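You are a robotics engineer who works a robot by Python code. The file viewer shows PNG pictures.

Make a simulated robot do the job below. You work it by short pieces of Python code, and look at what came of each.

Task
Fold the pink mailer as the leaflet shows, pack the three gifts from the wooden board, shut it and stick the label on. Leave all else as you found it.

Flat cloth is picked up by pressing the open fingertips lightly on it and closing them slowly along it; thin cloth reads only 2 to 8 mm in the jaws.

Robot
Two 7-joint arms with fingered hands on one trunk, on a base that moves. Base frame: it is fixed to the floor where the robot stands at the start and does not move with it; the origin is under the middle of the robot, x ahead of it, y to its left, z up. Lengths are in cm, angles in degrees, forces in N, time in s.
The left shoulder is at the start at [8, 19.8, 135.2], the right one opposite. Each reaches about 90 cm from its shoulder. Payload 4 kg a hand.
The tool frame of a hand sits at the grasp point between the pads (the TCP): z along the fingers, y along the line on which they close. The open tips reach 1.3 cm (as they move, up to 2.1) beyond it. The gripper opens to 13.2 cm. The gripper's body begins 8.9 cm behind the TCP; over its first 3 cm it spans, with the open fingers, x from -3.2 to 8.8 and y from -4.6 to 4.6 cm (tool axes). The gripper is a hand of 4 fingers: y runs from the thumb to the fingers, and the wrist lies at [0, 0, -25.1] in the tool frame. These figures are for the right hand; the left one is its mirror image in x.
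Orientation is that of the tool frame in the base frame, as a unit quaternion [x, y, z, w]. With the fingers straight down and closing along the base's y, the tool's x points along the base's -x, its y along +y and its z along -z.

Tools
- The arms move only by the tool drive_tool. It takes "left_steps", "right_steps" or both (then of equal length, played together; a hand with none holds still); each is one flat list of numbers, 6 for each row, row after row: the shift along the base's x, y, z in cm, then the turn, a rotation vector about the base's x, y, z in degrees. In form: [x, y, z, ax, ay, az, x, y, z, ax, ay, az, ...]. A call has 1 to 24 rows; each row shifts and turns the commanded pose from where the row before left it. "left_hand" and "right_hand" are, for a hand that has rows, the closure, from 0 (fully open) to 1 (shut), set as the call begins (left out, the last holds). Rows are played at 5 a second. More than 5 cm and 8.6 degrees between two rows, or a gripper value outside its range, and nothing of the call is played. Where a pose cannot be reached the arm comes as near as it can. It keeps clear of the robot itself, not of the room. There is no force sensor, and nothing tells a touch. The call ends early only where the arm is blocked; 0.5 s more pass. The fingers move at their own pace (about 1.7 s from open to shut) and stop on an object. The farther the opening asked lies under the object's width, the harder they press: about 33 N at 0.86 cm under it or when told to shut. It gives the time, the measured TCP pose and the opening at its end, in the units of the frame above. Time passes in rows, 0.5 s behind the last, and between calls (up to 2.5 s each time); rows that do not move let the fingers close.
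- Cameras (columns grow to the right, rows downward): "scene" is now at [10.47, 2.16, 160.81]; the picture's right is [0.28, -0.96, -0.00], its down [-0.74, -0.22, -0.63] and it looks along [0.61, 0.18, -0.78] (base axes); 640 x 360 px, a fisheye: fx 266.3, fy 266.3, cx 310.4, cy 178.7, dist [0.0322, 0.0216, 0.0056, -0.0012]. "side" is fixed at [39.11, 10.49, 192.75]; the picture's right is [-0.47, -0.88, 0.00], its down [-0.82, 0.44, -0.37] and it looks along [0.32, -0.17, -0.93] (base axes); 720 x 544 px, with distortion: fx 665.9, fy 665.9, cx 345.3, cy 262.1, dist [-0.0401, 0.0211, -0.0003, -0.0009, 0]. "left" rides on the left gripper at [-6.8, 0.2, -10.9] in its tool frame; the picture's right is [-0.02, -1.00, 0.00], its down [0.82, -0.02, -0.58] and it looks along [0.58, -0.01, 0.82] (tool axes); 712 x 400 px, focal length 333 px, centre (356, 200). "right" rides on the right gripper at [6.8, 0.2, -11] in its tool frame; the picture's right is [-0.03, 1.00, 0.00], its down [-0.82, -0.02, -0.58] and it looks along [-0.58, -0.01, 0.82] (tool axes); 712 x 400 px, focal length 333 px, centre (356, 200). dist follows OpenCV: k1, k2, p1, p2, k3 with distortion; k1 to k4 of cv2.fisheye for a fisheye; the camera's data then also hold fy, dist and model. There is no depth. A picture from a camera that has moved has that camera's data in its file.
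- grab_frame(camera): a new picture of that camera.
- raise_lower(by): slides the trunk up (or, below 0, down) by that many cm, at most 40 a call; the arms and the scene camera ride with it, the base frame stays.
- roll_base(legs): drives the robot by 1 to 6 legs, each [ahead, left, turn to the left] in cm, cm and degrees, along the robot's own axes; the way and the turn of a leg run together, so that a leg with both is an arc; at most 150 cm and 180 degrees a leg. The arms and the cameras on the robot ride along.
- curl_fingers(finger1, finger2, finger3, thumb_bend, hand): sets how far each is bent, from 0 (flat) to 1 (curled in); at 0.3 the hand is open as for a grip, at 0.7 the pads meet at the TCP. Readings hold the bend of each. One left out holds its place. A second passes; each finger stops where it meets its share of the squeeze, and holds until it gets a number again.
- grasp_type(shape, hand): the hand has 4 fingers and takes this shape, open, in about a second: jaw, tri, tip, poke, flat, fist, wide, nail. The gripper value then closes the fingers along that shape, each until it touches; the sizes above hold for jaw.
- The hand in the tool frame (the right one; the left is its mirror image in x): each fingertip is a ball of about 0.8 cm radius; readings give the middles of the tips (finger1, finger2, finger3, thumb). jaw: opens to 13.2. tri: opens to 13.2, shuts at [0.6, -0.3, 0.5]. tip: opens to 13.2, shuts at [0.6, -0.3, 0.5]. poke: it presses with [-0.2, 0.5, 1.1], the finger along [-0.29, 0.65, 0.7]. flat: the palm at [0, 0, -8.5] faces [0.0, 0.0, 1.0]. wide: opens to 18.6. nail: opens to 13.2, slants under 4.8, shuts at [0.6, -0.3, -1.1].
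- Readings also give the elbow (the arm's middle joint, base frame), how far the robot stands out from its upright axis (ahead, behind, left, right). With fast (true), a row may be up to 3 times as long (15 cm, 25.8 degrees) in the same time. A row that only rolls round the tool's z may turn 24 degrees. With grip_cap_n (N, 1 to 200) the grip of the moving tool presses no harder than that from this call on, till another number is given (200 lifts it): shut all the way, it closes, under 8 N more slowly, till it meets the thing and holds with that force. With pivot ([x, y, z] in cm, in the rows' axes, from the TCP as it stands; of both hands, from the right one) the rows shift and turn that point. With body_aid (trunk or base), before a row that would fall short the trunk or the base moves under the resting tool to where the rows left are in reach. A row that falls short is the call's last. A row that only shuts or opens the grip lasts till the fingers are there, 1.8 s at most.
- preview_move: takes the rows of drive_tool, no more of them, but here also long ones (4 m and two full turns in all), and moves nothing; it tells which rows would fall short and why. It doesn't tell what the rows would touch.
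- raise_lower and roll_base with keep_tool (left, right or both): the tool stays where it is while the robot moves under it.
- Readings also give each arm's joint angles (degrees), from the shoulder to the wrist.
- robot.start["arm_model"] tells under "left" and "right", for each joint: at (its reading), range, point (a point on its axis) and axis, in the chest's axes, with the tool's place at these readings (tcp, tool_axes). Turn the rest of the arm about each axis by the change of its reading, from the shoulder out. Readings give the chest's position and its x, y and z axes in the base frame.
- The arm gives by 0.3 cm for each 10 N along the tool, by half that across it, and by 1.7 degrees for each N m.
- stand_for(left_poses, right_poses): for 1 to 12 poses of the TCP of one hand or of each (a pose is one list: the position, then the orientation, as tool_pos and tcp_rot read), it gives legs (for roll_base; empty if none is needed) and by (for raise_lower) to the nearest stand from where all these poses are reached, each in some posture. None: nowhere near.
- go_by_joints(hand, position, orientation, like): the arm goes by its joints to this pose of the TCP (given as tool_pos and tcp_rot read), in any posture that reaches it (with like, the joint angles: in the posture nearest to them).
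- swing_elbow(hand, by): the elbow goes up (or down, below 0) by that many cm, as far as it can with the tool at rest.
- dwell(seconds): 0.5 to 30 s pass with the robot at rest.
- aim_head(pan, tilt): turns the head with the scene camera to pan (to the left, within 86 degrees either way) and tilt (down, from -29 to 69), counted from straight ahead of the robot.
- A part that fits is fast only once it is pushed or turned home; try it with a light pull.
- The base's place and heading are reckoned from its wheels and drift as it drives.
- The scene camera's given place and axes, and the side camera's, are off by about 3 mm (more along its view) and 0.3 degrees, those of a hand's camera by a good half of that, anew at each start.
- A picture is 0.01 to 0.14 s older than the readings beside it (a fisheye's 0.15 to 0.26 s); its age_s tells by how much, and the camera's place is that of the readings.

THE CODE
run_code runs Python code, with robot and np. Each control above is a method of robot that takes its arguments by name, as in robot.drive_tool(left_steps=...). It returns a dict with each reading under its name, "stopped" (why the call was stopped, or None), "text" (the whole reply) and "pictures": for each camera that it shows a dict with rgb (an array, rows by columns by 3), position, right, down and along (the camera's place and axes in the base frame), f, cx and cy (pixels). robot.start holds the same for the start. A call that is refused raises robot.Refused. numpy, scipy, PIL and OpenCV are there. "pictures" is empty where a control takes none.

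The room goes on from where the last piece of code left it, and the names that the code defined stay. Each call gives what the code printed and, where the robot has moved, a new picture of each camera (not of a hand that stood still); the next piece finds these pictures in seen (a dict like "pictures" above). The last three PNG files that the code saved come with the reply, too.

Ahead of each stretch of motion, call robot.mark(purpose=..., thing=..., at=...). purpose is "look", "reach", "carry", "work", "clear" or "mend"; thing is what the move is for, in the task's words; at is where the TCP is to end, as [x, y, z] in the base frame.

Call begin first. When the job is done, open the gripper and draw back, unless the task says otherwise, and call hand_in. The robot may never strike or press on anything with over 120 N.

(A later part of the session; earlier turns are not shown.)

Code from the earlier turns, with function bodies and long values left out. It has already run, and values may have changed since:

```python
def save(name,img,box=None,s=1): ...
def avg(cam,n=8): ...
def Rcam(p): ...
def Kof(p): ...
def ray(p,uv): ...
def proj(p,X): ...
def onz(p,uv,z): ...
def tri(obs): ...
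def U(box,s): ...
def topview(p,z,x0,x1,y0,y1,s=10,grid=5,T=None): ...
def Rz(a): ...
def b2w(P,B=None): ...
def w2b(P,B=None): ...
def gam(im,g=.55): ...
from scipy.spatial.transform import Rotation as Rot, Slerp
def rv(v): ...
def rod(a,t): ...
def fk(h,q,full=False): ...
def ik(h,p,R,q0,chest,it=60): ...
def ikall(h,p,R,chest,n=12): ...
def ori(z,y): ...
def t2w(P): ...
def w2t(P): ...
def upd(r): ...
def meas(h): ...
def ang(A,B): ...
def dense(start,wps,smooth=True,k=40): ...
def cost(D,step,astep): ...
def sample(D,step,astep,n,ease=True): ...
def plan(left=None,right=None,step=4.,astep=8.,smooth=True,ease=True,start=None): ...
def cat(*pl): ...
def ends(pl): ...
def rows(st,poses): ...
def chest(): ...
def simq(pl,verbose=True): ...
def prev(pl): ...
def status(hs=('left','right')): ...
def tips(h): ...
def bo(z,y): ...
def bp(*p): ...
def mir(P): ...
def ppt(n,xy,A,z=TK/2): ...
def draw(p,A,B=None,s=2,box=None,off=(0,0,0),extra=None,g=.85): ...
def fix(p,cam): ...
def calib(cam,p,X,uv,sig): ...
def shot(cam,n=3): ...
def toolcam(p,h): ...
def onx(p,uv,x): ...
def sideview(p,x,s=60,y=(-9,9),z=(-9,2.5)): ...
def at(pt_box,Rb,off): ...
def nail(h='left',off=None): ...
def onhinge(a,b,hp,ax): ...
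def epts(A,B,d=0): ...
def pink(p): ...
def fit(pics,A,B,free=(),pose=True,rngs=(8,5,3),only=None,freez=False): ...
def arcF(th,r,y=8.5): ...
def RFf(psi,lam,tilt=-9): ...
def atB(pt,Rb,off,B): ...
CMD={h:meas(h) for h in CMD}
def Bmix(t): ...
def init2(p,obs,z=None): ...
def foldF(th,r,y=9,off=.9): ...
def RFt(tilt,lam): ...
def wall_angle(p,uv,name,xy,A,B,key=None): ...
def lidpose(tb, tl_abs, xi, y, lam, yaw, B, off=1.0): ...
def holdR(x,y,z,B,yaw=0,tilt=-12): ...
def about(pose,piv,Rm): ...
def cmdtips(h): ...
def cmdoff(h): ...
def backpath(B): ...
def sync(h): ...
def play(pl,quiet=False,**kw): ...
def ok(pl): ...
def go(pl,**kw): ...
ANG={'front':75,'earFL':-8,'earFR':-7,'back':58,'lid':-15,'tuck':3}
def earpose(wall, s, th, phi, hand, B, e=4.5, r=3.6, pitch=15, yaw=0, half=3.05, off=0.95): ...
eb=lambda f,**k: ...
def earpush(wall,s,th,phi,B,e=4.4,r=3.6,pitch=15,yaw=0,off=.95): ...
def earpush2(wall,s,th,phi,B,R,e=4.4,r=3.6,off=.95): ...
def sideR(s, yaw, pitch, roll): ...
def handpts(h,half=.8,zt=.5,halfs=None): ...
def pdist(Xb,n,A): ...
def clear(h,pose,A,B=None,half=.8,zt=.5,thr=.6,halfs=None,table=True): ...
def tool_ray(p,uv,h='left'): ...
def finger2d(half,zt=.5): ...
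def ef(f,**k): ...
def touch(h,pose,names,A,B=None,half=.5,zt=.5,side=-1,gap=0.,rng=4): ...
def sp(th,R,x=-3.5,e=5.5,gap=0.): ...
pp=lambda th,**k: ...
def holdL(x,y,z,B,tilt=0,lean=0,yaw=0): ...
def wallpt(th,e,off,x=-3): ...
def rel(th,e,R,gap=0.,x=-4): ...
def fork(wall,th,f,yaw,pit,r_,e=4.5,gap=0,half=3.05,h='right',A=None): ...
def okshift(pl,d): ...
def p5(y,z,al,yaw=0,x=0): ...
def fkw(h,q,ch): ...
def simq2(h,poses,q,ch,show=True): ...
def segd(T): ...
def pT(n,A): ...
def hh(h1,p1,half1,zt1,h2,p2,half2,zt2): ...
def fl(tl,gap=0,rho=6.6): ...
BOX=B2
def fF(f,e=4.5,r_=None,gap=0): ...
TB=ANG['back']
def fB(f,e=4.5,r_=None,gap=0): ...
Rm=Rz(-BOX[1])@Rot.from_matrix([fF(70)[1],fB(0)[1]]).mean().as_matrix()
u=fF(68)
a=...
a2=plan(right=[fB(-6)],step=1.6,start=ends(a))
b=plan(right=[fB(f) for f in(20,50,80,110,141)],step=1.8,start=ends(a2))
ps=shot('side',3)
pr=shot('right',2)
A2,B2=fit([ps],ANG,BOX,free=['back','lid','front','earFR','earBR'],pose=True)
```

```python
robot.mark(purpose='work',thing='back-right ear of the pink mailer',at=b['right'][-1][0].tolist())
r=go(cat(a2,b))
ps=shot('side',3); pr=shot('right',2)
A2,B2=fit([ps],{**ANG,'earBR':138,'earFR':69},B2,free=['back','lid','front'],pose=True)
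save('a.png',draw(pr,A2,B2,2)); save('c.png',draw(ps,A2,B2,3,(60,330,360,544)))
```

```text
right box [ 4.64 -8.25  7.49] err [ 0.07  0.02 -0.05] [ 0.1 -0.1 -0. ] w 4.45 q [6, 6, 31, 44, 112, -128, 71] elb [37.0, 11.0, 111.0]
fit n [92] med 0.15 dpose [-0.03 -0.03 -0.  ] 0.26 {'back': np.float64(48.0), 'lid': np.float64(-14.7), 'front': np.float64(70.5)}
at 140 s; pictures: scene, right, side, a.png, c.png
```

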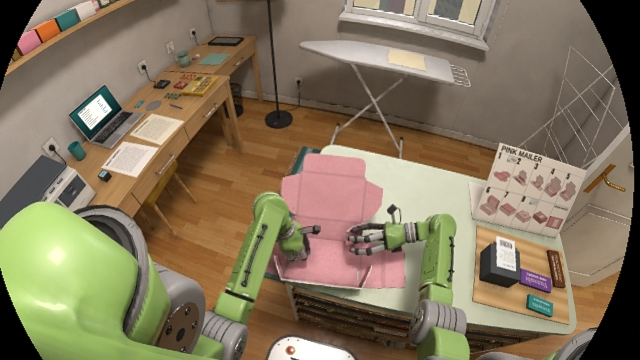

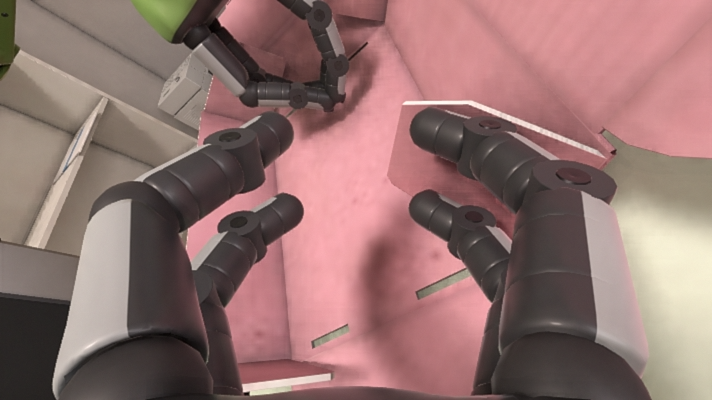

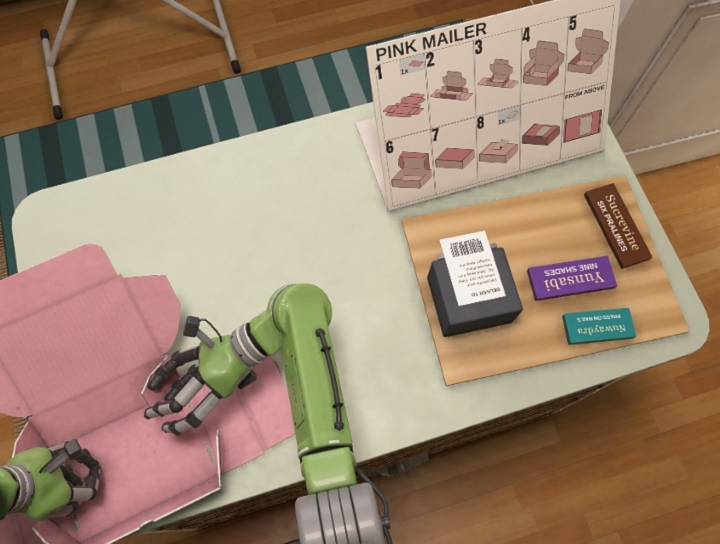

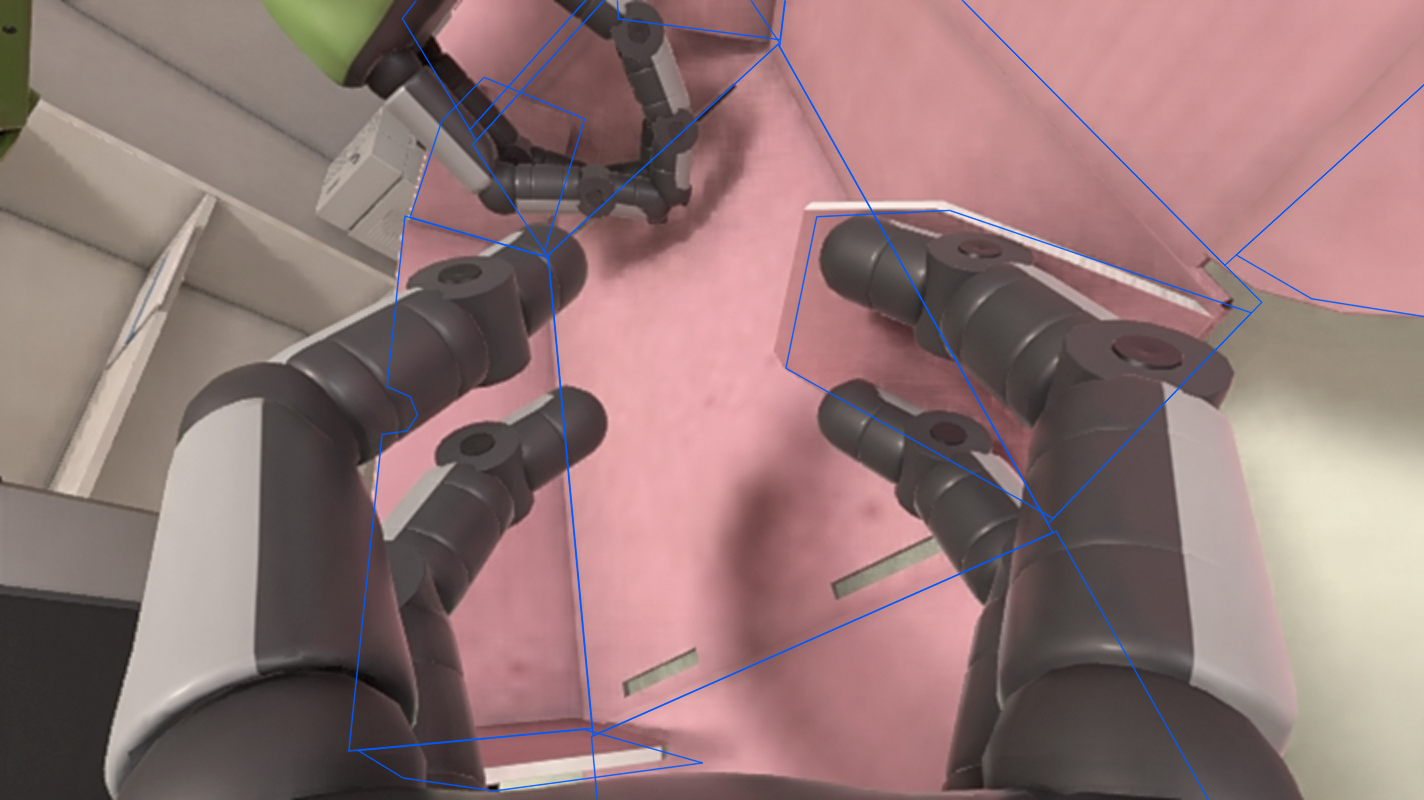

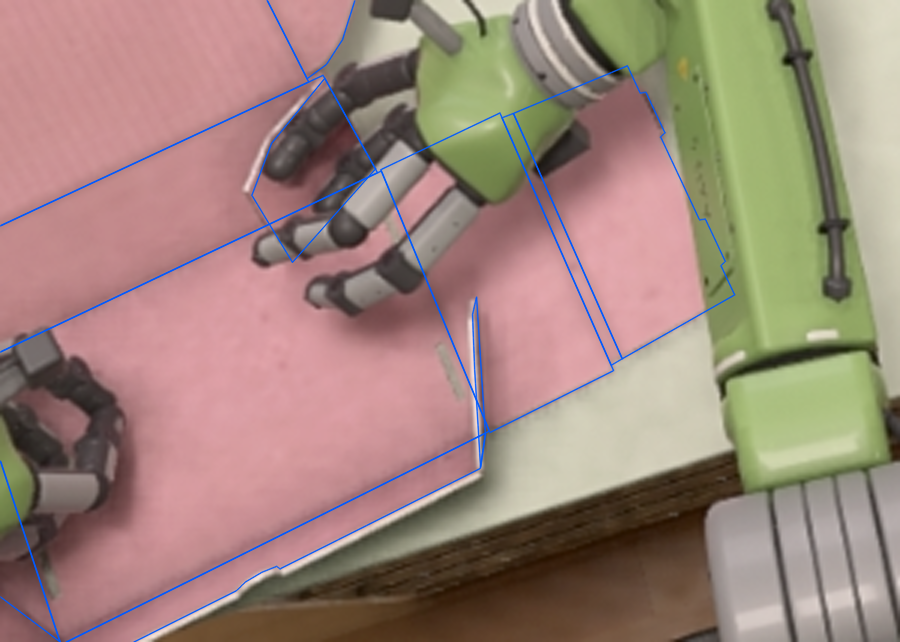

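```python
for nm,uv in (('half3 tip R',(437,130)),('half3 tip L',(270,134))):
    o,d=tool_ray(pr,uv,'right'); print(nm,(o+(1.8-o[0])/d[0]*d).round(2))
for nm,uv in (('half3 DIP',(493,125)),('half3 DIP L',(230,136)),('half3 PIP',(577,176)),('wide DIP',(694,147.5)),('wide PIP',(692,206))):
    o,d=tool_ray(pr,uv,'right'); print(nm,[(o+(x-o[0])/d[0]*d).round(2).tolist() for x in(2.65,2.9)])
BOX=(B2[0]+Rz(B2[1])@[-.15,.12,0],B2[1]); ANG.update(back=49,front=70,earBR=70,earFR=69,lid=-14.5)
print(w2t(BOX[0]),np.degrees(BOX[1])+10.2)
```

```text
half3 tip R [1.8  3.03 0.42]
half3 tip L [ 1.8  -3.11  0.43]
half3 DIP [[2.65, 4.33, -1.24], [2.9, 4.08, -1.82]]
half3 DIP L [[2.65, -3.77, -1.58], [2.9, -3.53, -2.14]]
half3 PIP [[2.65, 5.25, -4.32], [2.9, 4.95, -4.72]]
wide DIP [[2.65, 9.0, -3.04], [2.9, 8.48, -3.52]]
wide PIP [[2.65, 6.9, -5.57], [2.9, 6.5, -5.89]]
[10.05380189 27.79931444 85.85017996] 8.976522588645087
at 140 s; pictures: none, as the robot has not moved
```

```python
F1=np.array([1.8,10.15,-1.25])
def hook(th,r_,y,R,off=.95):
    t=np.radians(th); M=np.array([7.52+r_*np.cos(t)+off*np.sin(t),y,.1+r_*np.sin(t)-off*np.cos(t)]); return atB(M,R,F1,BOX)
def hk(th,r_,yaw,pit,roll,y=-9.5,gap=0.):
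    return touch('right',hook(th,r_,y,sideR(-1,yaw,pit,roll)),['back','lid'],{**ANG,'back':th},half=10.15,zt=-1.25,rng=1.5,gap=gap)
H0=hk(49,6.3,0,20,-30,gap=.45); print(w2b(H0[0]).round(1),clear('right',H0,ANG,half=10.15,zt=-1.25,thr=1))
HS=[(60,5.9,-4,19,-24),(72,5.6,-7,17,-15),(82,5.4,-9,16,-7),(88,5.3,-9,16,-1),(88,5.3,-3,16,0),(88,5.3,0,16,0)]
for h_ in HS:
    p=hk(*h_); T=np.array([w2b(p[0]+p[1]@np.array([x,s*10.15,-1.25])) for x,s in((1.8,1),(-1.8,1),(1.8,-1),(-1.8,-1))])
    print(h_,w2b(p[0]).round(1),T.round(1).tolist(),clear('right',p,{**ANG,'back':h_[0]},half=10.15,zt=-1.25,thr=1))
u=fB(70); a=plan(right=[fB(105),(u[0]+Rz(BOX[1])@[0,-1.2,0],u[1])],step=3.5)
stg=(H0[0]+Rz(BOX[1])@[0,-5.5,.4],H0[1])
a1=plan(right=[(b2w([3.5,-18,9.5]),Rot.from_matrix([u[1],H0[1]]).mean().as_matrix()),(stg[0]+[0,0,.6],stg[1]),(H0[0]+Rz(BOX[1])@[0,-3.2,0.1],H0[1])],step=1.2,start=ends(a))
a2=plan(right=[H0],step=1.5,start=ends(a1)); b=plan(right=[hk(*h_) for h_ in HS],step=1.5,astep=5,start=ends(a2))
P=cat(a,a1,a2,b); print(np.array([w2b(p) for p,R in P['right']]).round(1).tolist()); simq(P); print(ok(P))
print([clear('right',p,ANG,half=10.15,zt=-1.25,thr=.8) for p in cat(a1,a2)['right']])
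print([clear('right',p,ANG,half=4,thr=.8) for p in a1['right']])
```

```text
[ 3.8 -7.1  6.1] {'back': ('f1m', -0.6), 'lid': ('f1m', 0.1), 'earBR': ('f1m', -0.6), 'flapR': ('f1m', -0.3), 'TABLE': ('f2T', -0.5)}
(60, 5.9, -4, 19, -24) [ 2.5 -8.2  5.9] [[12.6, -9.5, 4.0], [11.2, -10.7, 0.9], [-6.1, -8.1, 11.8], [-7.5, -9.3, 8.7]] {'back': ('f1m', -0.2), 'lid': ('f1m', 0.4), 'earFR': ('f3m', 0.5), 'earBR': ('f1m', -0.2), 'flapR': ('f1m', -0.1), 'TABLE': ('f2T', 0.1)}
(72, 5.6, -7, 17, -15) [ 1.1 -9.3  5.2] [[11.4, -9.5, 4.7], [10.6, -10.6, 1.4], [-8.2, -10.4, 9.7], [-9.0, -11.5, 6.4]] {'front': ('f3T', -0.2), 'back': ('f1m', -0.0), 'lid': ('f1m', 0.7), 'earFR': ('f3T', -0.7), 'earBR': ('f1m', -0.0), 'flapR': ('f1m', 0.1), 'TABLE': ('f2T', 0.6)}
(82, 5.4, -9, 16, -7) [ -0.1 -10.1   4.3] [[10.2, -9.5, 5.2], [9.9, -10.5, 1.7], [-9.8, -12.0, 7.6], [-10.1, -13.0, 4.1]] {'front': ('thT', 0.2), 'back': ('f1m', -0.0), 'lid': ('f1m', 0.7), 'earFR': ('thT', 0.3), 'earBR': ('f1m', -0.0), 'flapR': ('f1m', 0.3), 'TABLE': ('f2T', 0.9)}
(88, 5.3, -9, 16, -1) [ -0.7 -10.3   3.4] [[9.5, -9.5, 5.3], [9.6, -10.5, 1.9], [-10.5, -12.6, 5.7], [-10.5, -13.6, 2.2]] {'front': ('thT', 0.6), 'back': ('f1m', -0.0), 'lid': ('f1m', 0.7), 'earFR': ('thT', 0.6), 'earBR': ('f1m', -0.0), 'innerR': ('block', 0.7), 'flapR': ('f1m', 0.5), 'TABLE': ('block', 0.9)}
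(88, 5.3, -3, 16, 0) [-0.3 -9.3  3.2] [[9.9, -9.5, 5.3], [10.0, -10.5, 1.9], [-10.4, -10.6, 5.3], [-10.3, -11.6, 1.9]] {'front': ('thd', -0.6), 'back': ('f1m', -0.0), 'lid': ('f1m', 0.8), 'earFR': ('thd', -0.6), 'earBR': ('f1m', -0.0), 'innerR': ('block', 0.5), 'flapR': ('f1m', 0.5), 'TABLE': ('block', 0.7)}
(88, 5.3, 0, 16, 0) [-0.1 -8.8  3.2] [[10.1, -9.5, 5.3], [10.1, -10.5, 1.9], [-10.2, -9.5, 5.3], [-10.2, -10.5, 1.9]] {'front': ('thd', -1.0), 'back': ('f1m', -0.0), 'lid': ('f1m', 0.8), 'earFR': ('thm', -0.8), 'earBR': ('f1m', -0.0), 'spineR': ('block', 1.0), 'innerR': ('block', 0.5), 'flapR': ('f1m', 0.4), 'TABLE': ('block', 0.7)}
[[4.2, -9.5, 7.9], [3.9, -11.9, 8.2], [4.3, -14.3, 7.9], [4.7, -15.4, 7.6], [4.6, -15.8, 7.9], [4.2, -16.8, 8.5], [3.7, -17.6, 9.2], [3.5, -17.4, 9.2], [3.6, -16.3, 8.8], [3.7, -15.3, 8.3], [3.8, -14.2, 7.8], [3.8, -13.1, 7.3], [3.8, -12.0, 6.9], [3.8, -10.9, 6.4], [3.8, -10.3, 6.2], [3.8, -9.8, 6.2], [3.8, -8.7, 6.2], [3.8, -7.7, 6.1], [3.8, -7.1, 6.1], [3.4, -7.5, 6.1], [2.7, -8.1, 6.0], [2.0, -8.6, 5.7], [1.4, -9.1, 5.4], [0.7, -9.5, 5.0], [0.0, -10.0, 4.5], [-0.5, -10.3, 3.8], [-0.6, -10.2, 3.3], [-0.2, -9.2, 3.2], [-0.1, -8.8, 3.2]]
right n 29 ikerr 0.01 end [  10.    4.   19.   51.  115. -128.   25.] min [   5.    4.   18.   40.  110. -146.   25.] max [  17.   12.   36.   51.  120. -123.   75.]
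True
[{'TABLE': ('f2T', 0.7)}, {}, {}, {}, {}, {}, {}, {'TABLE': ('f2T', 0.7)}, {'TABLE': ('f2T', 0.2)}, {'TABLE': ('f2T', -0.2)}, {'TABLE': ('f2T', -0.4)}, {'flapR': ('f1m', 0.8), 'TABLE': ('f2T', -0.4)}, {'back': ('f1m', 0.7), 'earBR': ('f1m', 0.7), 'flapR': ('f1m', 0.3), 'TABLE': ('f2T', -0.5)}, {'back': ('f1m', -0.1), 'lid': ('f1m', 0.5), 'earBR': ('f1m', -0.1), 'flapR': ('f1m', -0.2), 'TABLE': ('f2T', -0.5)}, {'back': ('f1m', -0.6), 'lid': ('f1m', 0.1), 'earBR': ('f1m', -0.6), 'flapR': ('f1m', -0.3), 'TABLE': ('f2T', -0.5)}]
[{}, {}, {}, {}, {}, {}, {'earBR': ('f1T', -0.0)}, {'earBR': ('f1T', -0.9)}, {'earBR': ('f2T', -0.7)}, {'earBR': ('f2d', -0.9)}, {'earBR': ('f2d', -0.8)}]
at 140 s; pictures: scene, side
```

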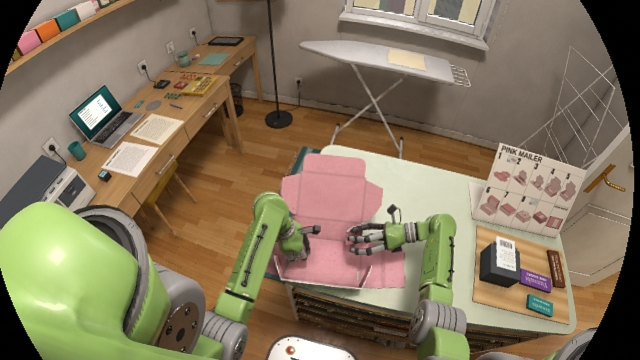

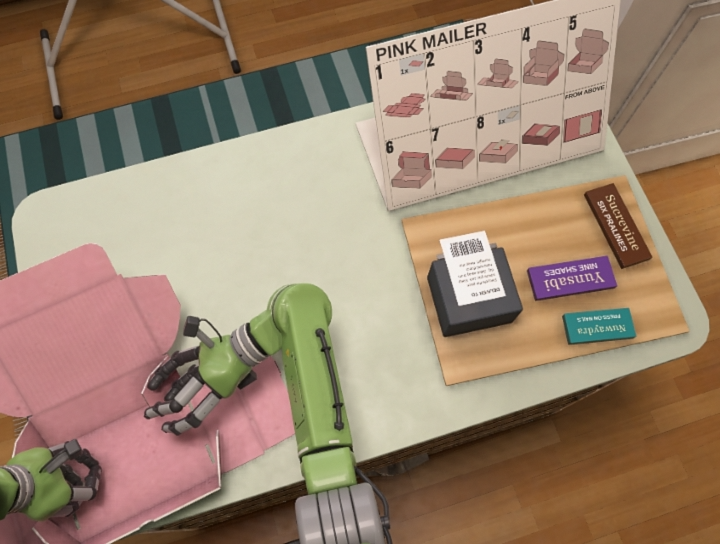

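```python
def wallR(th,yaw,pit,roll=0):
    t=np.radians(th); er=np.array([np.cos(t),0,np.sin(t)]); en=np.array([-np.sin(t),0,np.cos(t)]); ey=np.array([0,-1.,0]); p_,y_=np.radians([pit,yaw])
    z=-(np.cos(p_)*(np.cos(y_)*ey+np.sin(y_)*en)+np.sin(p_)*er); R=ori(z,-en); return R@rv([0,0,roll])
def hk(th,r_,yaw,pit,y=-10.,gap=0.,roll=0):
    p=hook(th,r_,y,wallR(th,yaw,pit,roll)); p=touch('right',p,['back'],{**ANG,'back':th},half=10.15,zt=-1.25,rng=2,gap=gap); return p
def rep(p,th,fr=70,half=10.15,zt=-1.25):
    T=np.array([w2b(p[0]+p[1]@np.array([x,s*half,zt])) for x,s in((1.8,1),(-1.8,1),(1.8,-1),(-1.8,-1))])
    print(th,w2b(p[0]).round(1),T.round(1).tolist(),clear('right',p,{**ANG,'back':th,'front':fr},half=half,zt=zt,thr=.9))
for r_,yw,pt in ((6.3,-12,20),(6.4,-15,25),(6.2,-10,25)): rep(hk(49,r_,yw,pt,gap=.35),49)
HS=[(60,6.0,-13,21),(72,5.6,-12,19),(82,5.2,-10,17),(90,4.8,-9,17),(90.5,4.7,-4.5,17),(90.5,4.7,0,17)]
for h_ in HS: rep(hk(*h_),h_[0])
```

```text
49 [  4.4 -11.3   9.3] [[13.0, -10.0, 3.7], [10.8, -11.3, 1.1], [-1.1, -13.7, 17.8], [-3.3, -15.0, 15.2]] {'back': ('f1m', 0.3), 'lid': ('f1d', 0.6), 'earBR': ('f1m', 0.4), 'flapR': ('f1m', -0.4), 'TABLE': ('f2T', 0.3)}
49 [  4.6 -11.8   9.6] [[13.0, -10.0, 3.8], [10.9, -11.6, 1.4], [-0.5, -14.3, 18.3], [-2.7, -15.9, 15.9]] {'back': ('f1m', 0.3), 'lid': ('f1d', 0.5), 'earBR': ('f1d', 0.4), 'flapR': ('f1m', -0.8), 'TABLE': ('f2T', 0.5)}
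49 [  4.4 -11.1   9.1] [[13.1, -10.0, 3.5], [10.9, -11.5, 1.0], [-1.2, -12.9, 17.7], [-3.3, -14.4, 15.2]] {'back': ('f1m', 0.3), 'lid': ('f1d', 0.6), 'earBR': ('f1m', 0.4), 'flapR': ('f1m', -0.6), 'TABLE': ('f2T', 0.2)}
60 [  2.3 -11.5   8.5] [[11.8, -10.0, 4.6], [10.1, -11.3, 1.7], [-4.6, -14.0, 15.9], [-6.3, -15.3, 13.0]] {'back': ('f1m', -0.0), 'lid': ('f1d', 0.3), 'earBR': ('f1m', 0.0), 'flapR': ('f1m', -0.3), 'TABLE': ('f2T', 0.9)}
72 [  0.5 -11.3   6.8] [[10.6, -10.0, 5.0], [9.6, -11.2, 1.8], [-7.9, -13.8, 12.4], [-9.0, -15.0, 9.2]] {'back': ('f1m', -0.0), 'lid': ('f1d', 0.5), 'earBR': ('f1m', -0.0), 'flapR': ('f1m', 0.1)}
82 [ -0.6 -11.    4.9] [[9.7, -10.0, 5.0], [9.2, -11.1, 1.6], [-10.0, -13.2, 8.8], [-10.5, -14.3, 5.4]] {'back': ('f1m', -0.0), 'lid': ('f1d', 0.8), 'earBR': ('f1m', -0.0), 'flapR': ('f1m', 0.6), 'TABLE': ('f2T', 0.8)}
90 [ -1.2 -10.8   3.3] [[9.1, -10.0, 4.9], [9.1, -11.1, 1.5], [-11.0, -12.9, 5.8], [-11.0, -14.0, 2.4]] {'back': ('f1m', -0.0), 'earBR': ('f1m', -0.0), 'innerR': ('block', 0.8), 'TABLE': ('f2T', 0.6)}
90.5 [ -1.  -10.1   2.9] [[9.2, -10.0, 4.8], [9.2, -11.1, 1.4], [-11.1, -11.5, 5.1], [-11.0, -12.5, 1.6]] {'front': ('thd', 0.4), 'back': ('f1m', -0.0), 'earFR': ('thd', 0.4), 'earBR': ('f1m', -0.0), 'innerR': ('block', 0.4), 'TABLE': ('f2T', 0.6)}
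90.5 [-0.7 -9.3  2.6] [[9.4, -10.0, 4.8], [9.4, -11.1, 1.4], [-10.9, -10.0, 4.6], [-10.9, -11.1, 1.2]] {'front': ('thm', -0.4), 'back': ('f1m', -0.0), 'earFR': ('thm', -0.4), 'earBR': ('f1m', -0.0), 'innerR': ('block', 0.1), 'TABLE': ('block', 0.3)}
at 140 s; pictures: none, as the robot has not moved
```

```python
H0=hk(49,6.3,-12,19,gap=.35); Yb=Rz(BOX[1])@[0,1.,0]
u=fB(70); a=plan(right=[fB(105),(u[0]-1.6*Yb,u[1])],step=3.5)
a1=plan(right=[(H0[0]-6.8*Yb+[0,0,.5],Rot.from_matrix([u[1],H0[1]]).mean(weights=[1,2]).as_matrix()),(H0[0]-5.5*Yb+[0,0,.4],H0[1]),(H0[0]-2.6*Yb+[0,0,.1],H0[1])],step=1.1,astep=4,start=ends(a))
print(np.array([w2b(p) for p,R in cat(a,a1)['right']]).round(1).tolist()); simq(cat(a,a1))
n=len(a1['right']); print([clear('right',p,ANG,half=min(3+ (i+.0)*1.1,10.15),zt=.5 if i<5 else -.8,thr=.8) for i,p in enumerate(a1['right'])])
print([clear('right',p,ANG,half=10.15,zt=-1.25,thr=.8) for i,p in enumerate(a1['right'])])
robot.mark(purpose='reach',thing='front and back walls of the pink mailer',at=H0[0].tolist())
r=go(a); r=go(a1,right_hand=0.)
ps=shot('side',3); pr=shot('right',2)
A2,B2=fit([ps],ANG,BOX,free=['back','lid','front'],pose=True)
save('a.png',draw(pr,A2,BOX,2)); save('c.png',draw(ps,A2,B2,3,(60,300,360,544)))
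```

```text
[[4.1, -9.6, 8.0], [3.9, -12.1, 8.2], [4.3, -14.6, 7.9], [4.7, -15.8, 7.6], [4.7, -16.2, 7.9], [4.6, -17.0, 8.5], [4.5, -17.6, 9.1], [4.4, -18.0, 9.5], [4.4, -18.1, 9.7], [4.4, -18.0, 9.7], [4.4, -17.4, 9.7], [4.4, -16.5, 9.6], [4.4, -15.5, 9.5], [4.4, -14.4, 9.4], [4.4, -13.9, 9.4]]
right n 15 ikerr 19.27 end [  10.   49.   -7.   10.  135. -163.   80.] min [   7.    5.  -22.    6.  112. -163.   70.] max [  15.   57.   34.   45.  135. -131.   80.]
[{}, {}, {}, {}, {}, {}, {}, {'TABLE': ('f2T', 0.6)}, {'TABLE': ('f2T', 0.5)}, {'TABLE': ('f2T', 0.4)}, {'TABLE': ('f2T', 0.3)}]
[{'TABLE': ('f2T', 0.6)}, {}, {}, {}, {}, {}, {}, {'TABLE': ('f2T', 0.6)}, {'TABLE': ('f2T', 0.5)}, {'TABLE': ('f2T', 0.4)}, {'TABLE': ('f2T', 0.4)}]
right box [  4.64 -15.99   7.41] err [-0.11 -0.22 -0.18] [0.2 0.2 0.1] w 4.48 q [14, 10, 31, 42, 113, -140, 74] elb [38.0, 9.0, 112.0]
PREVIEW: right hand would fall short: row 7, 8 (row 7: the arm is stretched; short by 0.6 cm and 3.0 degrees; the last pose is in reach with the trunk moved by -5.0 cm; with body_aid the robot looks for a place from which the rows are in reach)
right fingertips at the last pose, as now bent (base frame): [[68.0, 22.8, 94.2], [65.7, 21.6, 91.8], [61.4, 20.5, 96.0], [63.7, 21.7, 98.5]]
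Traceback (most recent call last):
  File "code99", line 8, in <module>
    r=go(a); r=go(a1,right_hand=0.)
               ~~^^^^^^^^^^^^^^^^^^
  File "code54", line 27, in go
    assert ok(pl); r=play(pl,**kw); assert not r['bad']; return r
           ~~^^^^
AssertionError
at 141 s; pictures: scene, right, side
```

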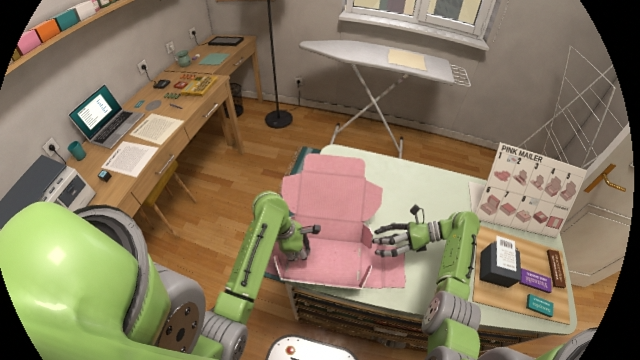

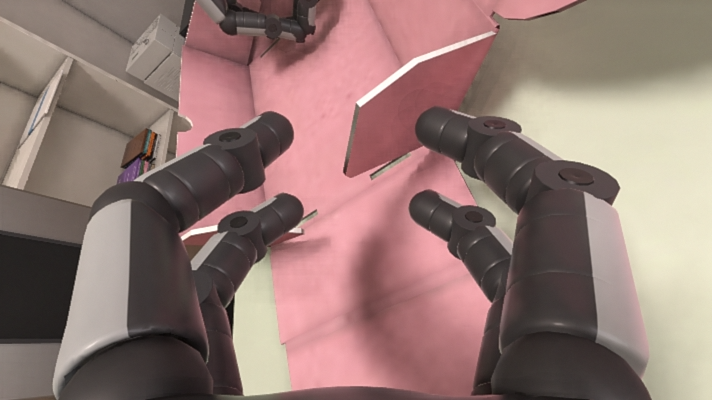

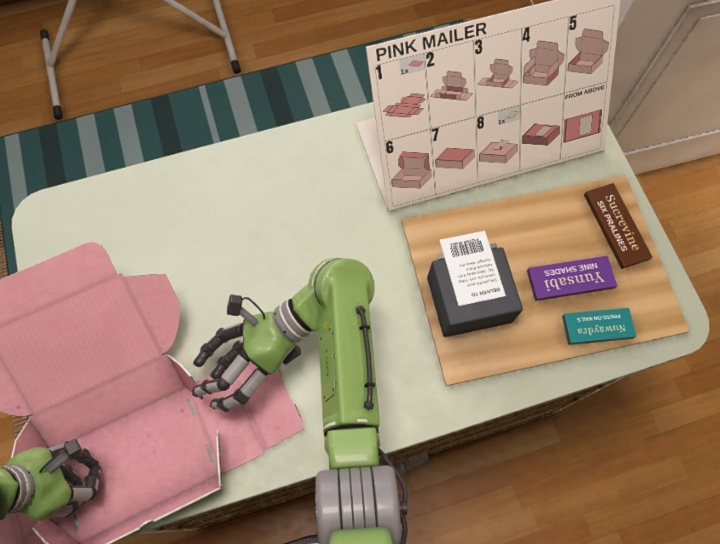

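```python
def hk2(th,r_,yaw,pit,roll,y=-10.,gap=0.):
    return touch('right',hook(th,r_,y,sideR(-1,yaw,pit,roll)),['back'],{**ANG,'back':th},half=10.15,zt=-1.25,rng=2,gap=gap)
H0=hook(49,6.35,-10.2,sideR(-1,-4,19,-32),off=1.35); rep(H0,49)
HS=[(62,6.0,-8,18,-25),(73,5.6,-10,18,-16),(82,5.2,-10,18,-8),(90,4.9,-9,18,-1),(90.5,4.9,-4.5,18,0)]
for h_ in HS: rep(hk2(*h_),h_[0])
SQ=at([0,-9.9,3.2],sideR(-1,0,18,0),[0,0,0]); rep(SQ,83,75); rep(SQ,90,90,8.85,-.3)
u=CMD['right']
a1=plan(right=[(H0[0]-6.8*Yb+[0,0,1],Rot.from_matrix([u[1],H0[1]]).mean(weights=[1,2]).as_matrix()),(H0[0]-5.5*Yb+[0,0,.4],H0[1]),(H0[0]-2.4*Yb+[0,0,.1],H0[1])],step=1.1,astep=4)
a2=plan(right=[H0],step=1.5,start=ends(a1)); b=plan(right=[hk2(*h_) for h_ in HS]+[SQ],step=1.5,astep=5,start=ends(a2))
P=cat(a1,a2,b); print(np.array([w2b(p) for p,R in P['right']]).round(1).tolist()); simq(P); print(ok(P))
print([clear('right',p,ANG,half=min(3+ (i+.0)*1.1,10.15),zt=.5 if i<5 else -.8,thr=.8) for i,p in enumerate(a1['right'])])
print([clear('right',p,ANG,half=10.15,zt=-1.25,thr=.8) for i,p in enumerate(a1['right'])])
```

```text
49 [ 3.  -8.4  7.2] [[12.7, -10.2, 4.0], [10.9, -11.3, 1.1], [-4.7, -7.9, 14.2], [-6.5, -9.0, 11.3]] {'back': ('f1d', -0.5), 'lid': ('f1d', -0.1), 'earBR': ('f1d', -0.5), 'flapR': ('f1m', -0.4), 'TABLE': ('f2T', 0.3)}
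62 [ 2.  -9.4  6.6] [[12.1, -10.0, 4.5], [10.7, -11.2, 1.4], [-6.5, -9.9, 12.6], [-7.9, -11.1, 9.5]] {'back': ('f1m', -0.0), 'lid': ('f1d', 0.5), 'earBR': ('f1m', -0.0), 'flapR': ('f1m', -0.2), 'TABLE': ('f2T', 0.5)}
73 [  0.5 -10.3   5.6] [[10.8, -10.0, 4.9], [10.0, -11.2, 1.7], [-8.7, -11.7, 10.3], [-9.5, -12.9, 7.0]] {'front': ('f3T', 0.7), 'back': ('f1m', -0.0), 'lid': ('f1d', 0.6), 'earFR': ('f3T', 0.4), 'earBR': ('f1m', -0.0), 'flapR': ('f1m', 0.2), 'TABLE': ('f2T', 0.8)}
82 [ -0.5 -10.7   4.3] [[9.9, -10.0, 5.0], [9.6, -11.2, 1.6], [-10.1, -12.6, 7.7], [-10.4, -13.8, 4.3]] {'front': ('thT', 0.8), 'back': ('f1m', -0.0), 'lid': ('f1d', 0.8), 'earFR': ('thT', 0.8), 'earBR': ('f1m', -0.0), 'flapR': ('f1m', 0.5), 'TABLE': ('f2T', 0.8)}
90 [ -1.1 -10.9   3.1] [[9.1, -10.0, 5.0], [9.2, -11.1, 1.6], [-11.0, -13.1, 5.3], [-10.9, -14.2, 1.9]] {'back': ('f1m', -0.0), 'earBR': ('f1m', -0.0), 'innerR': ('block', 0.8), 'flapR': ('f1m', 0.8), 'TABLE': ('f2T', 0.8)}
90.5 [ -1.  -10.2   2.9] [[9.2, -10.0, 5.0], [9.3, -11.1, 1.6], [-11.1, -11.6, 5.0], [-11.0, -12.7, 1.6]] {'front': ('thd', 0.5), 'back': ('f1m', -0.0), 'earFR': ('thd', 0.5), 'earBR': ('f1m', -0.0), 'innerR': ('block', 0.6), 'flapR': ('f1m', 0.8), 'TABLE': ('f2T', 0.8)}
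83 [ 0.  -9.9  3.2] [[10.2, -10.5, 5.3], [10.2, -11.6, 1.9], [-10.2, -10.5, 5.3], [-10.1, -11.6, 1.9]] {'front': ('thd', -0.4), 'back': ('f1m', 0.3), 'earFR': ('thd', -0.4), 'earBR': ('f1m', 0.3), 'flapR': ('f1m', 0.7)}
90 [ 0.  -9.9  3.2] [[8.8, -9.6, 5.0], [8.9, -10.7, 1.6], [-8.8, -9.6, 5.0], [-8.8, -10.7, 1.6]] {'front': ('thm', -0.2), 'back': ('f1m', -0.2), 'lid': ('f1d', 0.9), 'earFR': ('thm', -0.2), 'earBR': ('f1m', -0.2), 'flapR': ('f1m', 0.6), 'TABLE': ('f2T', 0.8)}
[[4.3, -15.8, 7.8], [3.4, -15.6, 8.1], [3.0, -15.1, 8.2], [3.0, -14.2, 7.7], [3.0, -13.3, 7.5], [3.0, -12.3, 7.4], [3.0, -11.3, 7.4], [3.0, -10.8, 7.3], [3.0, -9.6, 7.3], [3.0, -8.4, 7.2], [2.8, -8.7, 7.1], [2.2, -9.2, 6.8], [1.6, -9.7, 6.4], [0.8, -10.1, 5.9], [0.2, -10.4, 5.2], [-0.4, -10.7, 4.4], [-0.9, -10.9, 3.5], [-1.1, -10.7, 3.0], [-0.6, -10.0, 3.0], [-0.0, -9.9, 3.2]]
right n 20 ikerr 0.02 end [  11.    4.   18.   54.  114. -130.   27.] min [   7.    4.   18.   41.  114. -144.   27.] max [  14.   10.   33.   54.  121. -130.   74.]
True
[{}, {}, {}, {'earBR': ('f1T', 0.6)}, {'earBR': ('f1T', 0.2)}, {}, {'back': ('f1T', 0.5), 'earBR': ('f1T', 0.5), 'flapR': ('f1T', 0.6), 'TABLE': ('f2T', 0.5)}, {'back': ('f1T', 0.6), 'earBR': ('f1T', 0.6), 'flapR': ('f1d', 0.5), 'TABLE': ('f2T', 0.3)}]
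[{'TABLE': ('f2T', 0.6)}, {}, {}, {'TABLE': ('f2T', 0.8)}, {'TABLE': ('f2T', 0.6)}, {'TABLE': ('f2T', 0.5)}, {'flapR': ('f1d', 0.8), 'TABLE': ('f2T', 0.4)}, {'flapR': ('f1d', 0.6), 'TABLE': ('f2T', 0.4)}]
at 141 s; pictures: scene, side
```

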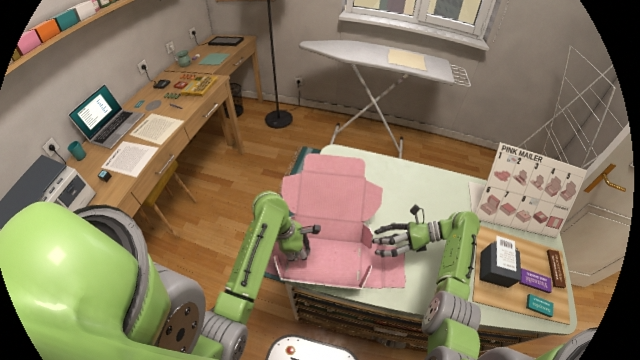

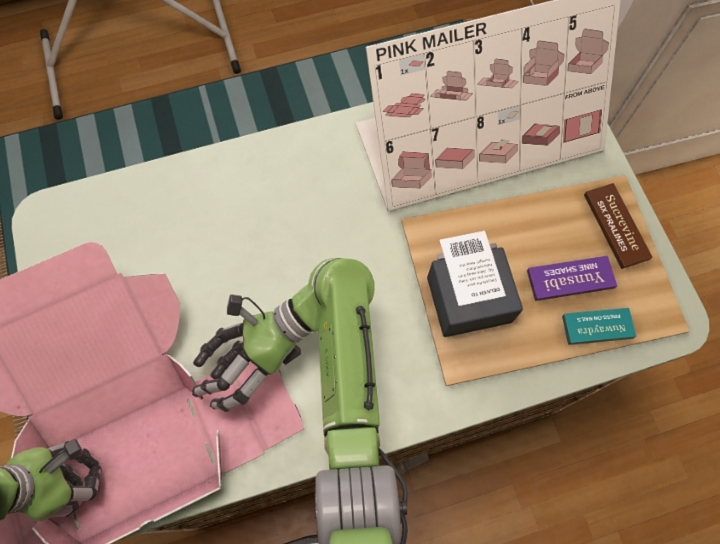

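```python
H0=hook(49,6.65,-10.2,sideR(-1,-4,19,-32),off=1.28); rep(H0,49)
a1=plan(right=[(H0[0]-7.2*Yb+[0,0,.8],Rot.from_matrix([u[1],H0[1]]).mean(weights=[1,2]).as_matrix()),(H0[0]-6*Yb+[0,0,.2],H0[1]),(H0[0]-2.9*Yb,H0[1])],step=.95,astep=3.5)
print(len(a1['right']))
r=go(a1,right_hand=0.)
ps=shot('side',3); pr=shot('right',2)
A2,B2=fit([ps],ANG,BOX,free=['back','lid','front'],pose=True)
print(np.array([w2b(t) for t in tips('right')]).round(2))
save('a.png',draw(pr,A2,BOX,2)); save('c.png',draw(ps,A2,B2,3,(60,300,360,544)))
```

```text
49 [ 3.1 -8.4  7.5] [[12.8, -10.2, 4.3], [11.0, -11.3, 1.4], [-4.6, -7.9, 14.5], [-6.4, -9.0, 11.6]] {'back': ('f1d', -0.6), 'lid': ('f1d', -0.1), 'earBR': ('f1d', -0.5), 'flapR': ('f1m', -0.6), 'TABLE': ('f2T', 0.6)}
9
right box [  3.09 -11.5    7.24] err [-0.05 -0.17 -0.27] [-0.1  0.1  0. ] w 18.6 q [10, 7, 29, 43, 118, -137, 66] elb [37.0, 10.0, 111.0]
fit n [118] med 0.26 dpose [ 0.23 -0.05  0.  ] -0.16 {'back': np.float64(48.2), 'lid': np.float64(-18.2), 'front': np.float64(69.9)}
[[ 12.79 -13.31   3.98]
 [ 11.12 -14.51   1.1 ]
 [ -6.48 -12.21  11.3 ]
 [ -4.49 -11.14  14.2 ]]
at 144 s; pictures: scene, right, side, a.png, c.png
```

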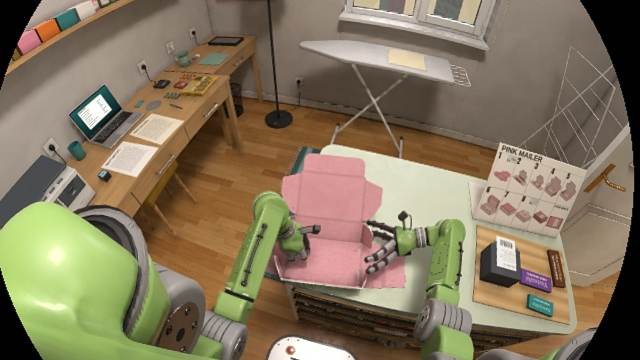

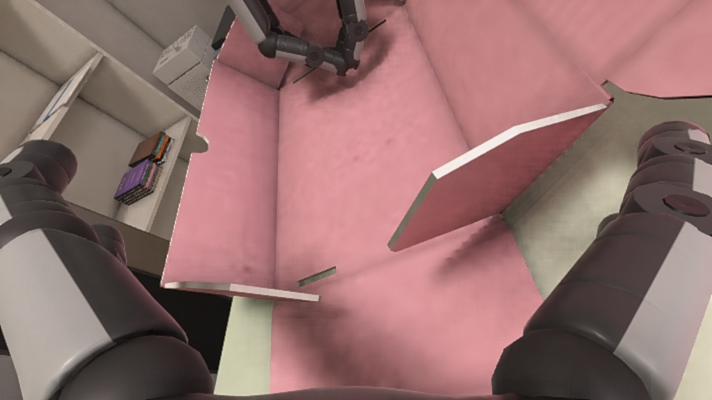

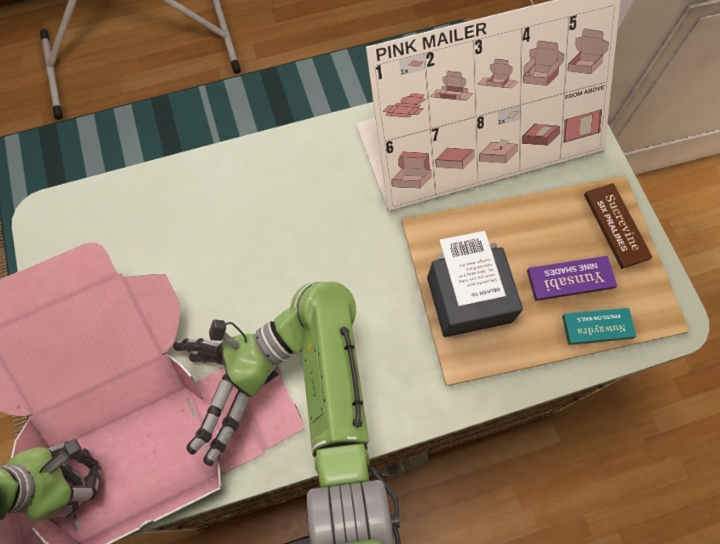

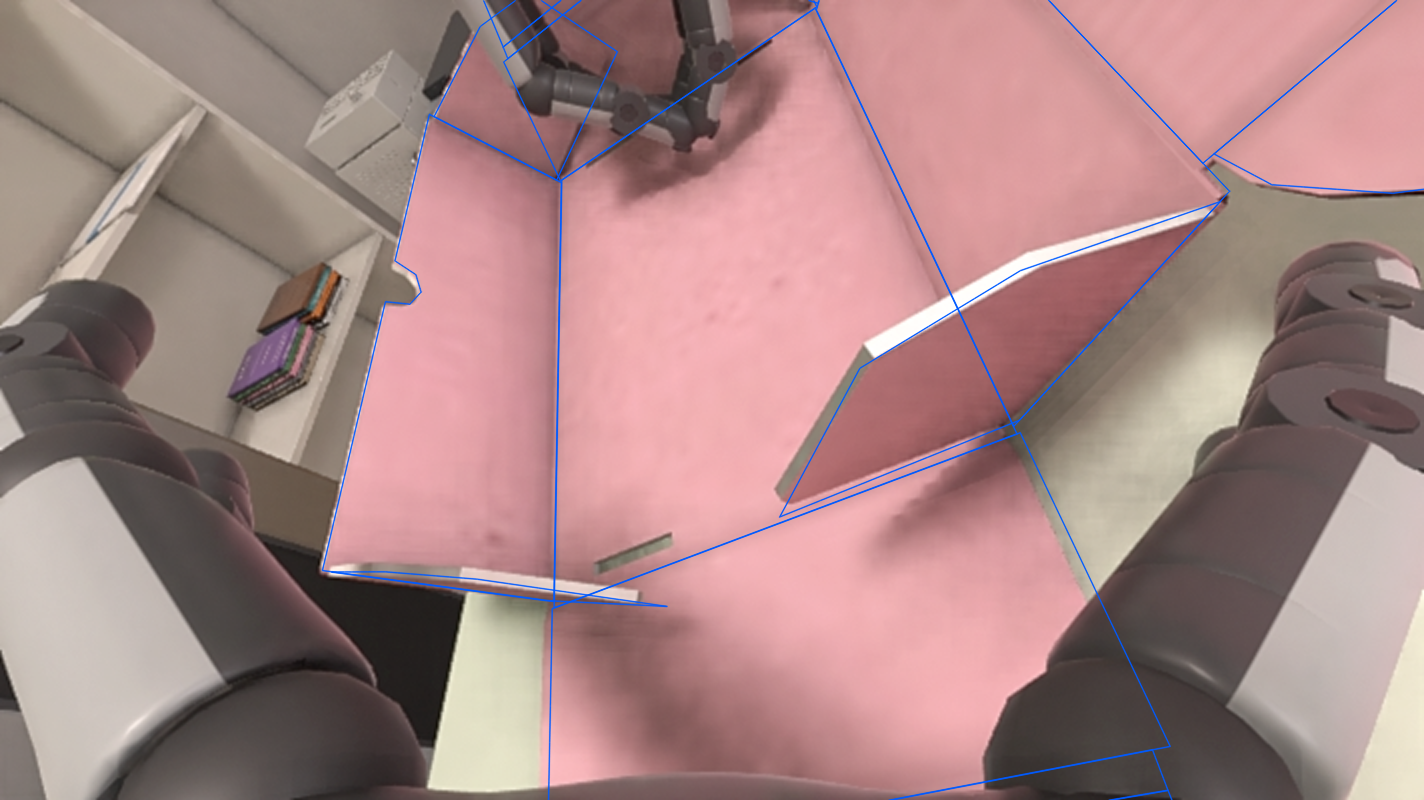

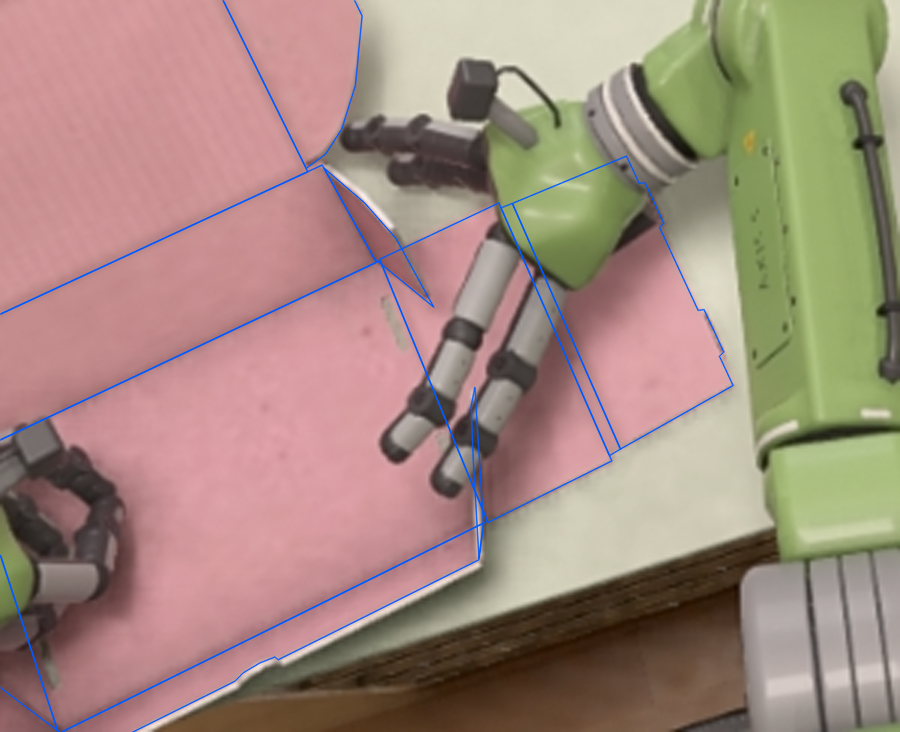

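```python
a2=plan(right=[(H0[0]+[0,0,.1],H0[1])],step=1.5); b=plan(right=[hk2(*h_) for h_ in HS[:3]]+[hk2(89,4.9,-8.5,18,-1)],step=1.5,astep=5,start=ends(a2))
robot.mark(purpose='work',thing='back wall of the pink mailer',at=b['right'][-1][0].tolist())
r=go(cat(a2,b))
ps=shot('side',3); pr=shot('right',2)
A2,B2=fit([ps],{**ANG,'back':88,'lid':-8},BOX,free=['back','lid','front','tuck'],pose=True)
print(np.array([w2b(t) for t in tips('right')]).round(2))
save('a.png',draw(pr,A2,BOX,2)); save('c.png',draw(ps,A2,B2,2,(0,240,360,544)))
```

```text
right box [ -0.96 -10.95   3.1 ] err [ 0.06 -0.12  0.06] [-0.1 -0.2 -0.1] w 18.6 q [10, 9, 20, 44, 118, -141, 29] elb [36.0, 10.0, 109.0]
fit n [99] med 0.16 dpose [ 0.27 -0.01  0.  ] 0.23 {'back': np.float64(84.3), 'lid': np.float64(-11.9), 'front': np.float64(70.3), 'tuck': np.float64(2.4)}
[[  9.51 -10.28   5.1 ]
 [  9.49 -11.32   1.7 ]
 [-10.77 -14.24   1.91]
 [-10.74 -13.15   5.42]]
at 146 s; pictures: scene, right, side, a.png, c.png
```

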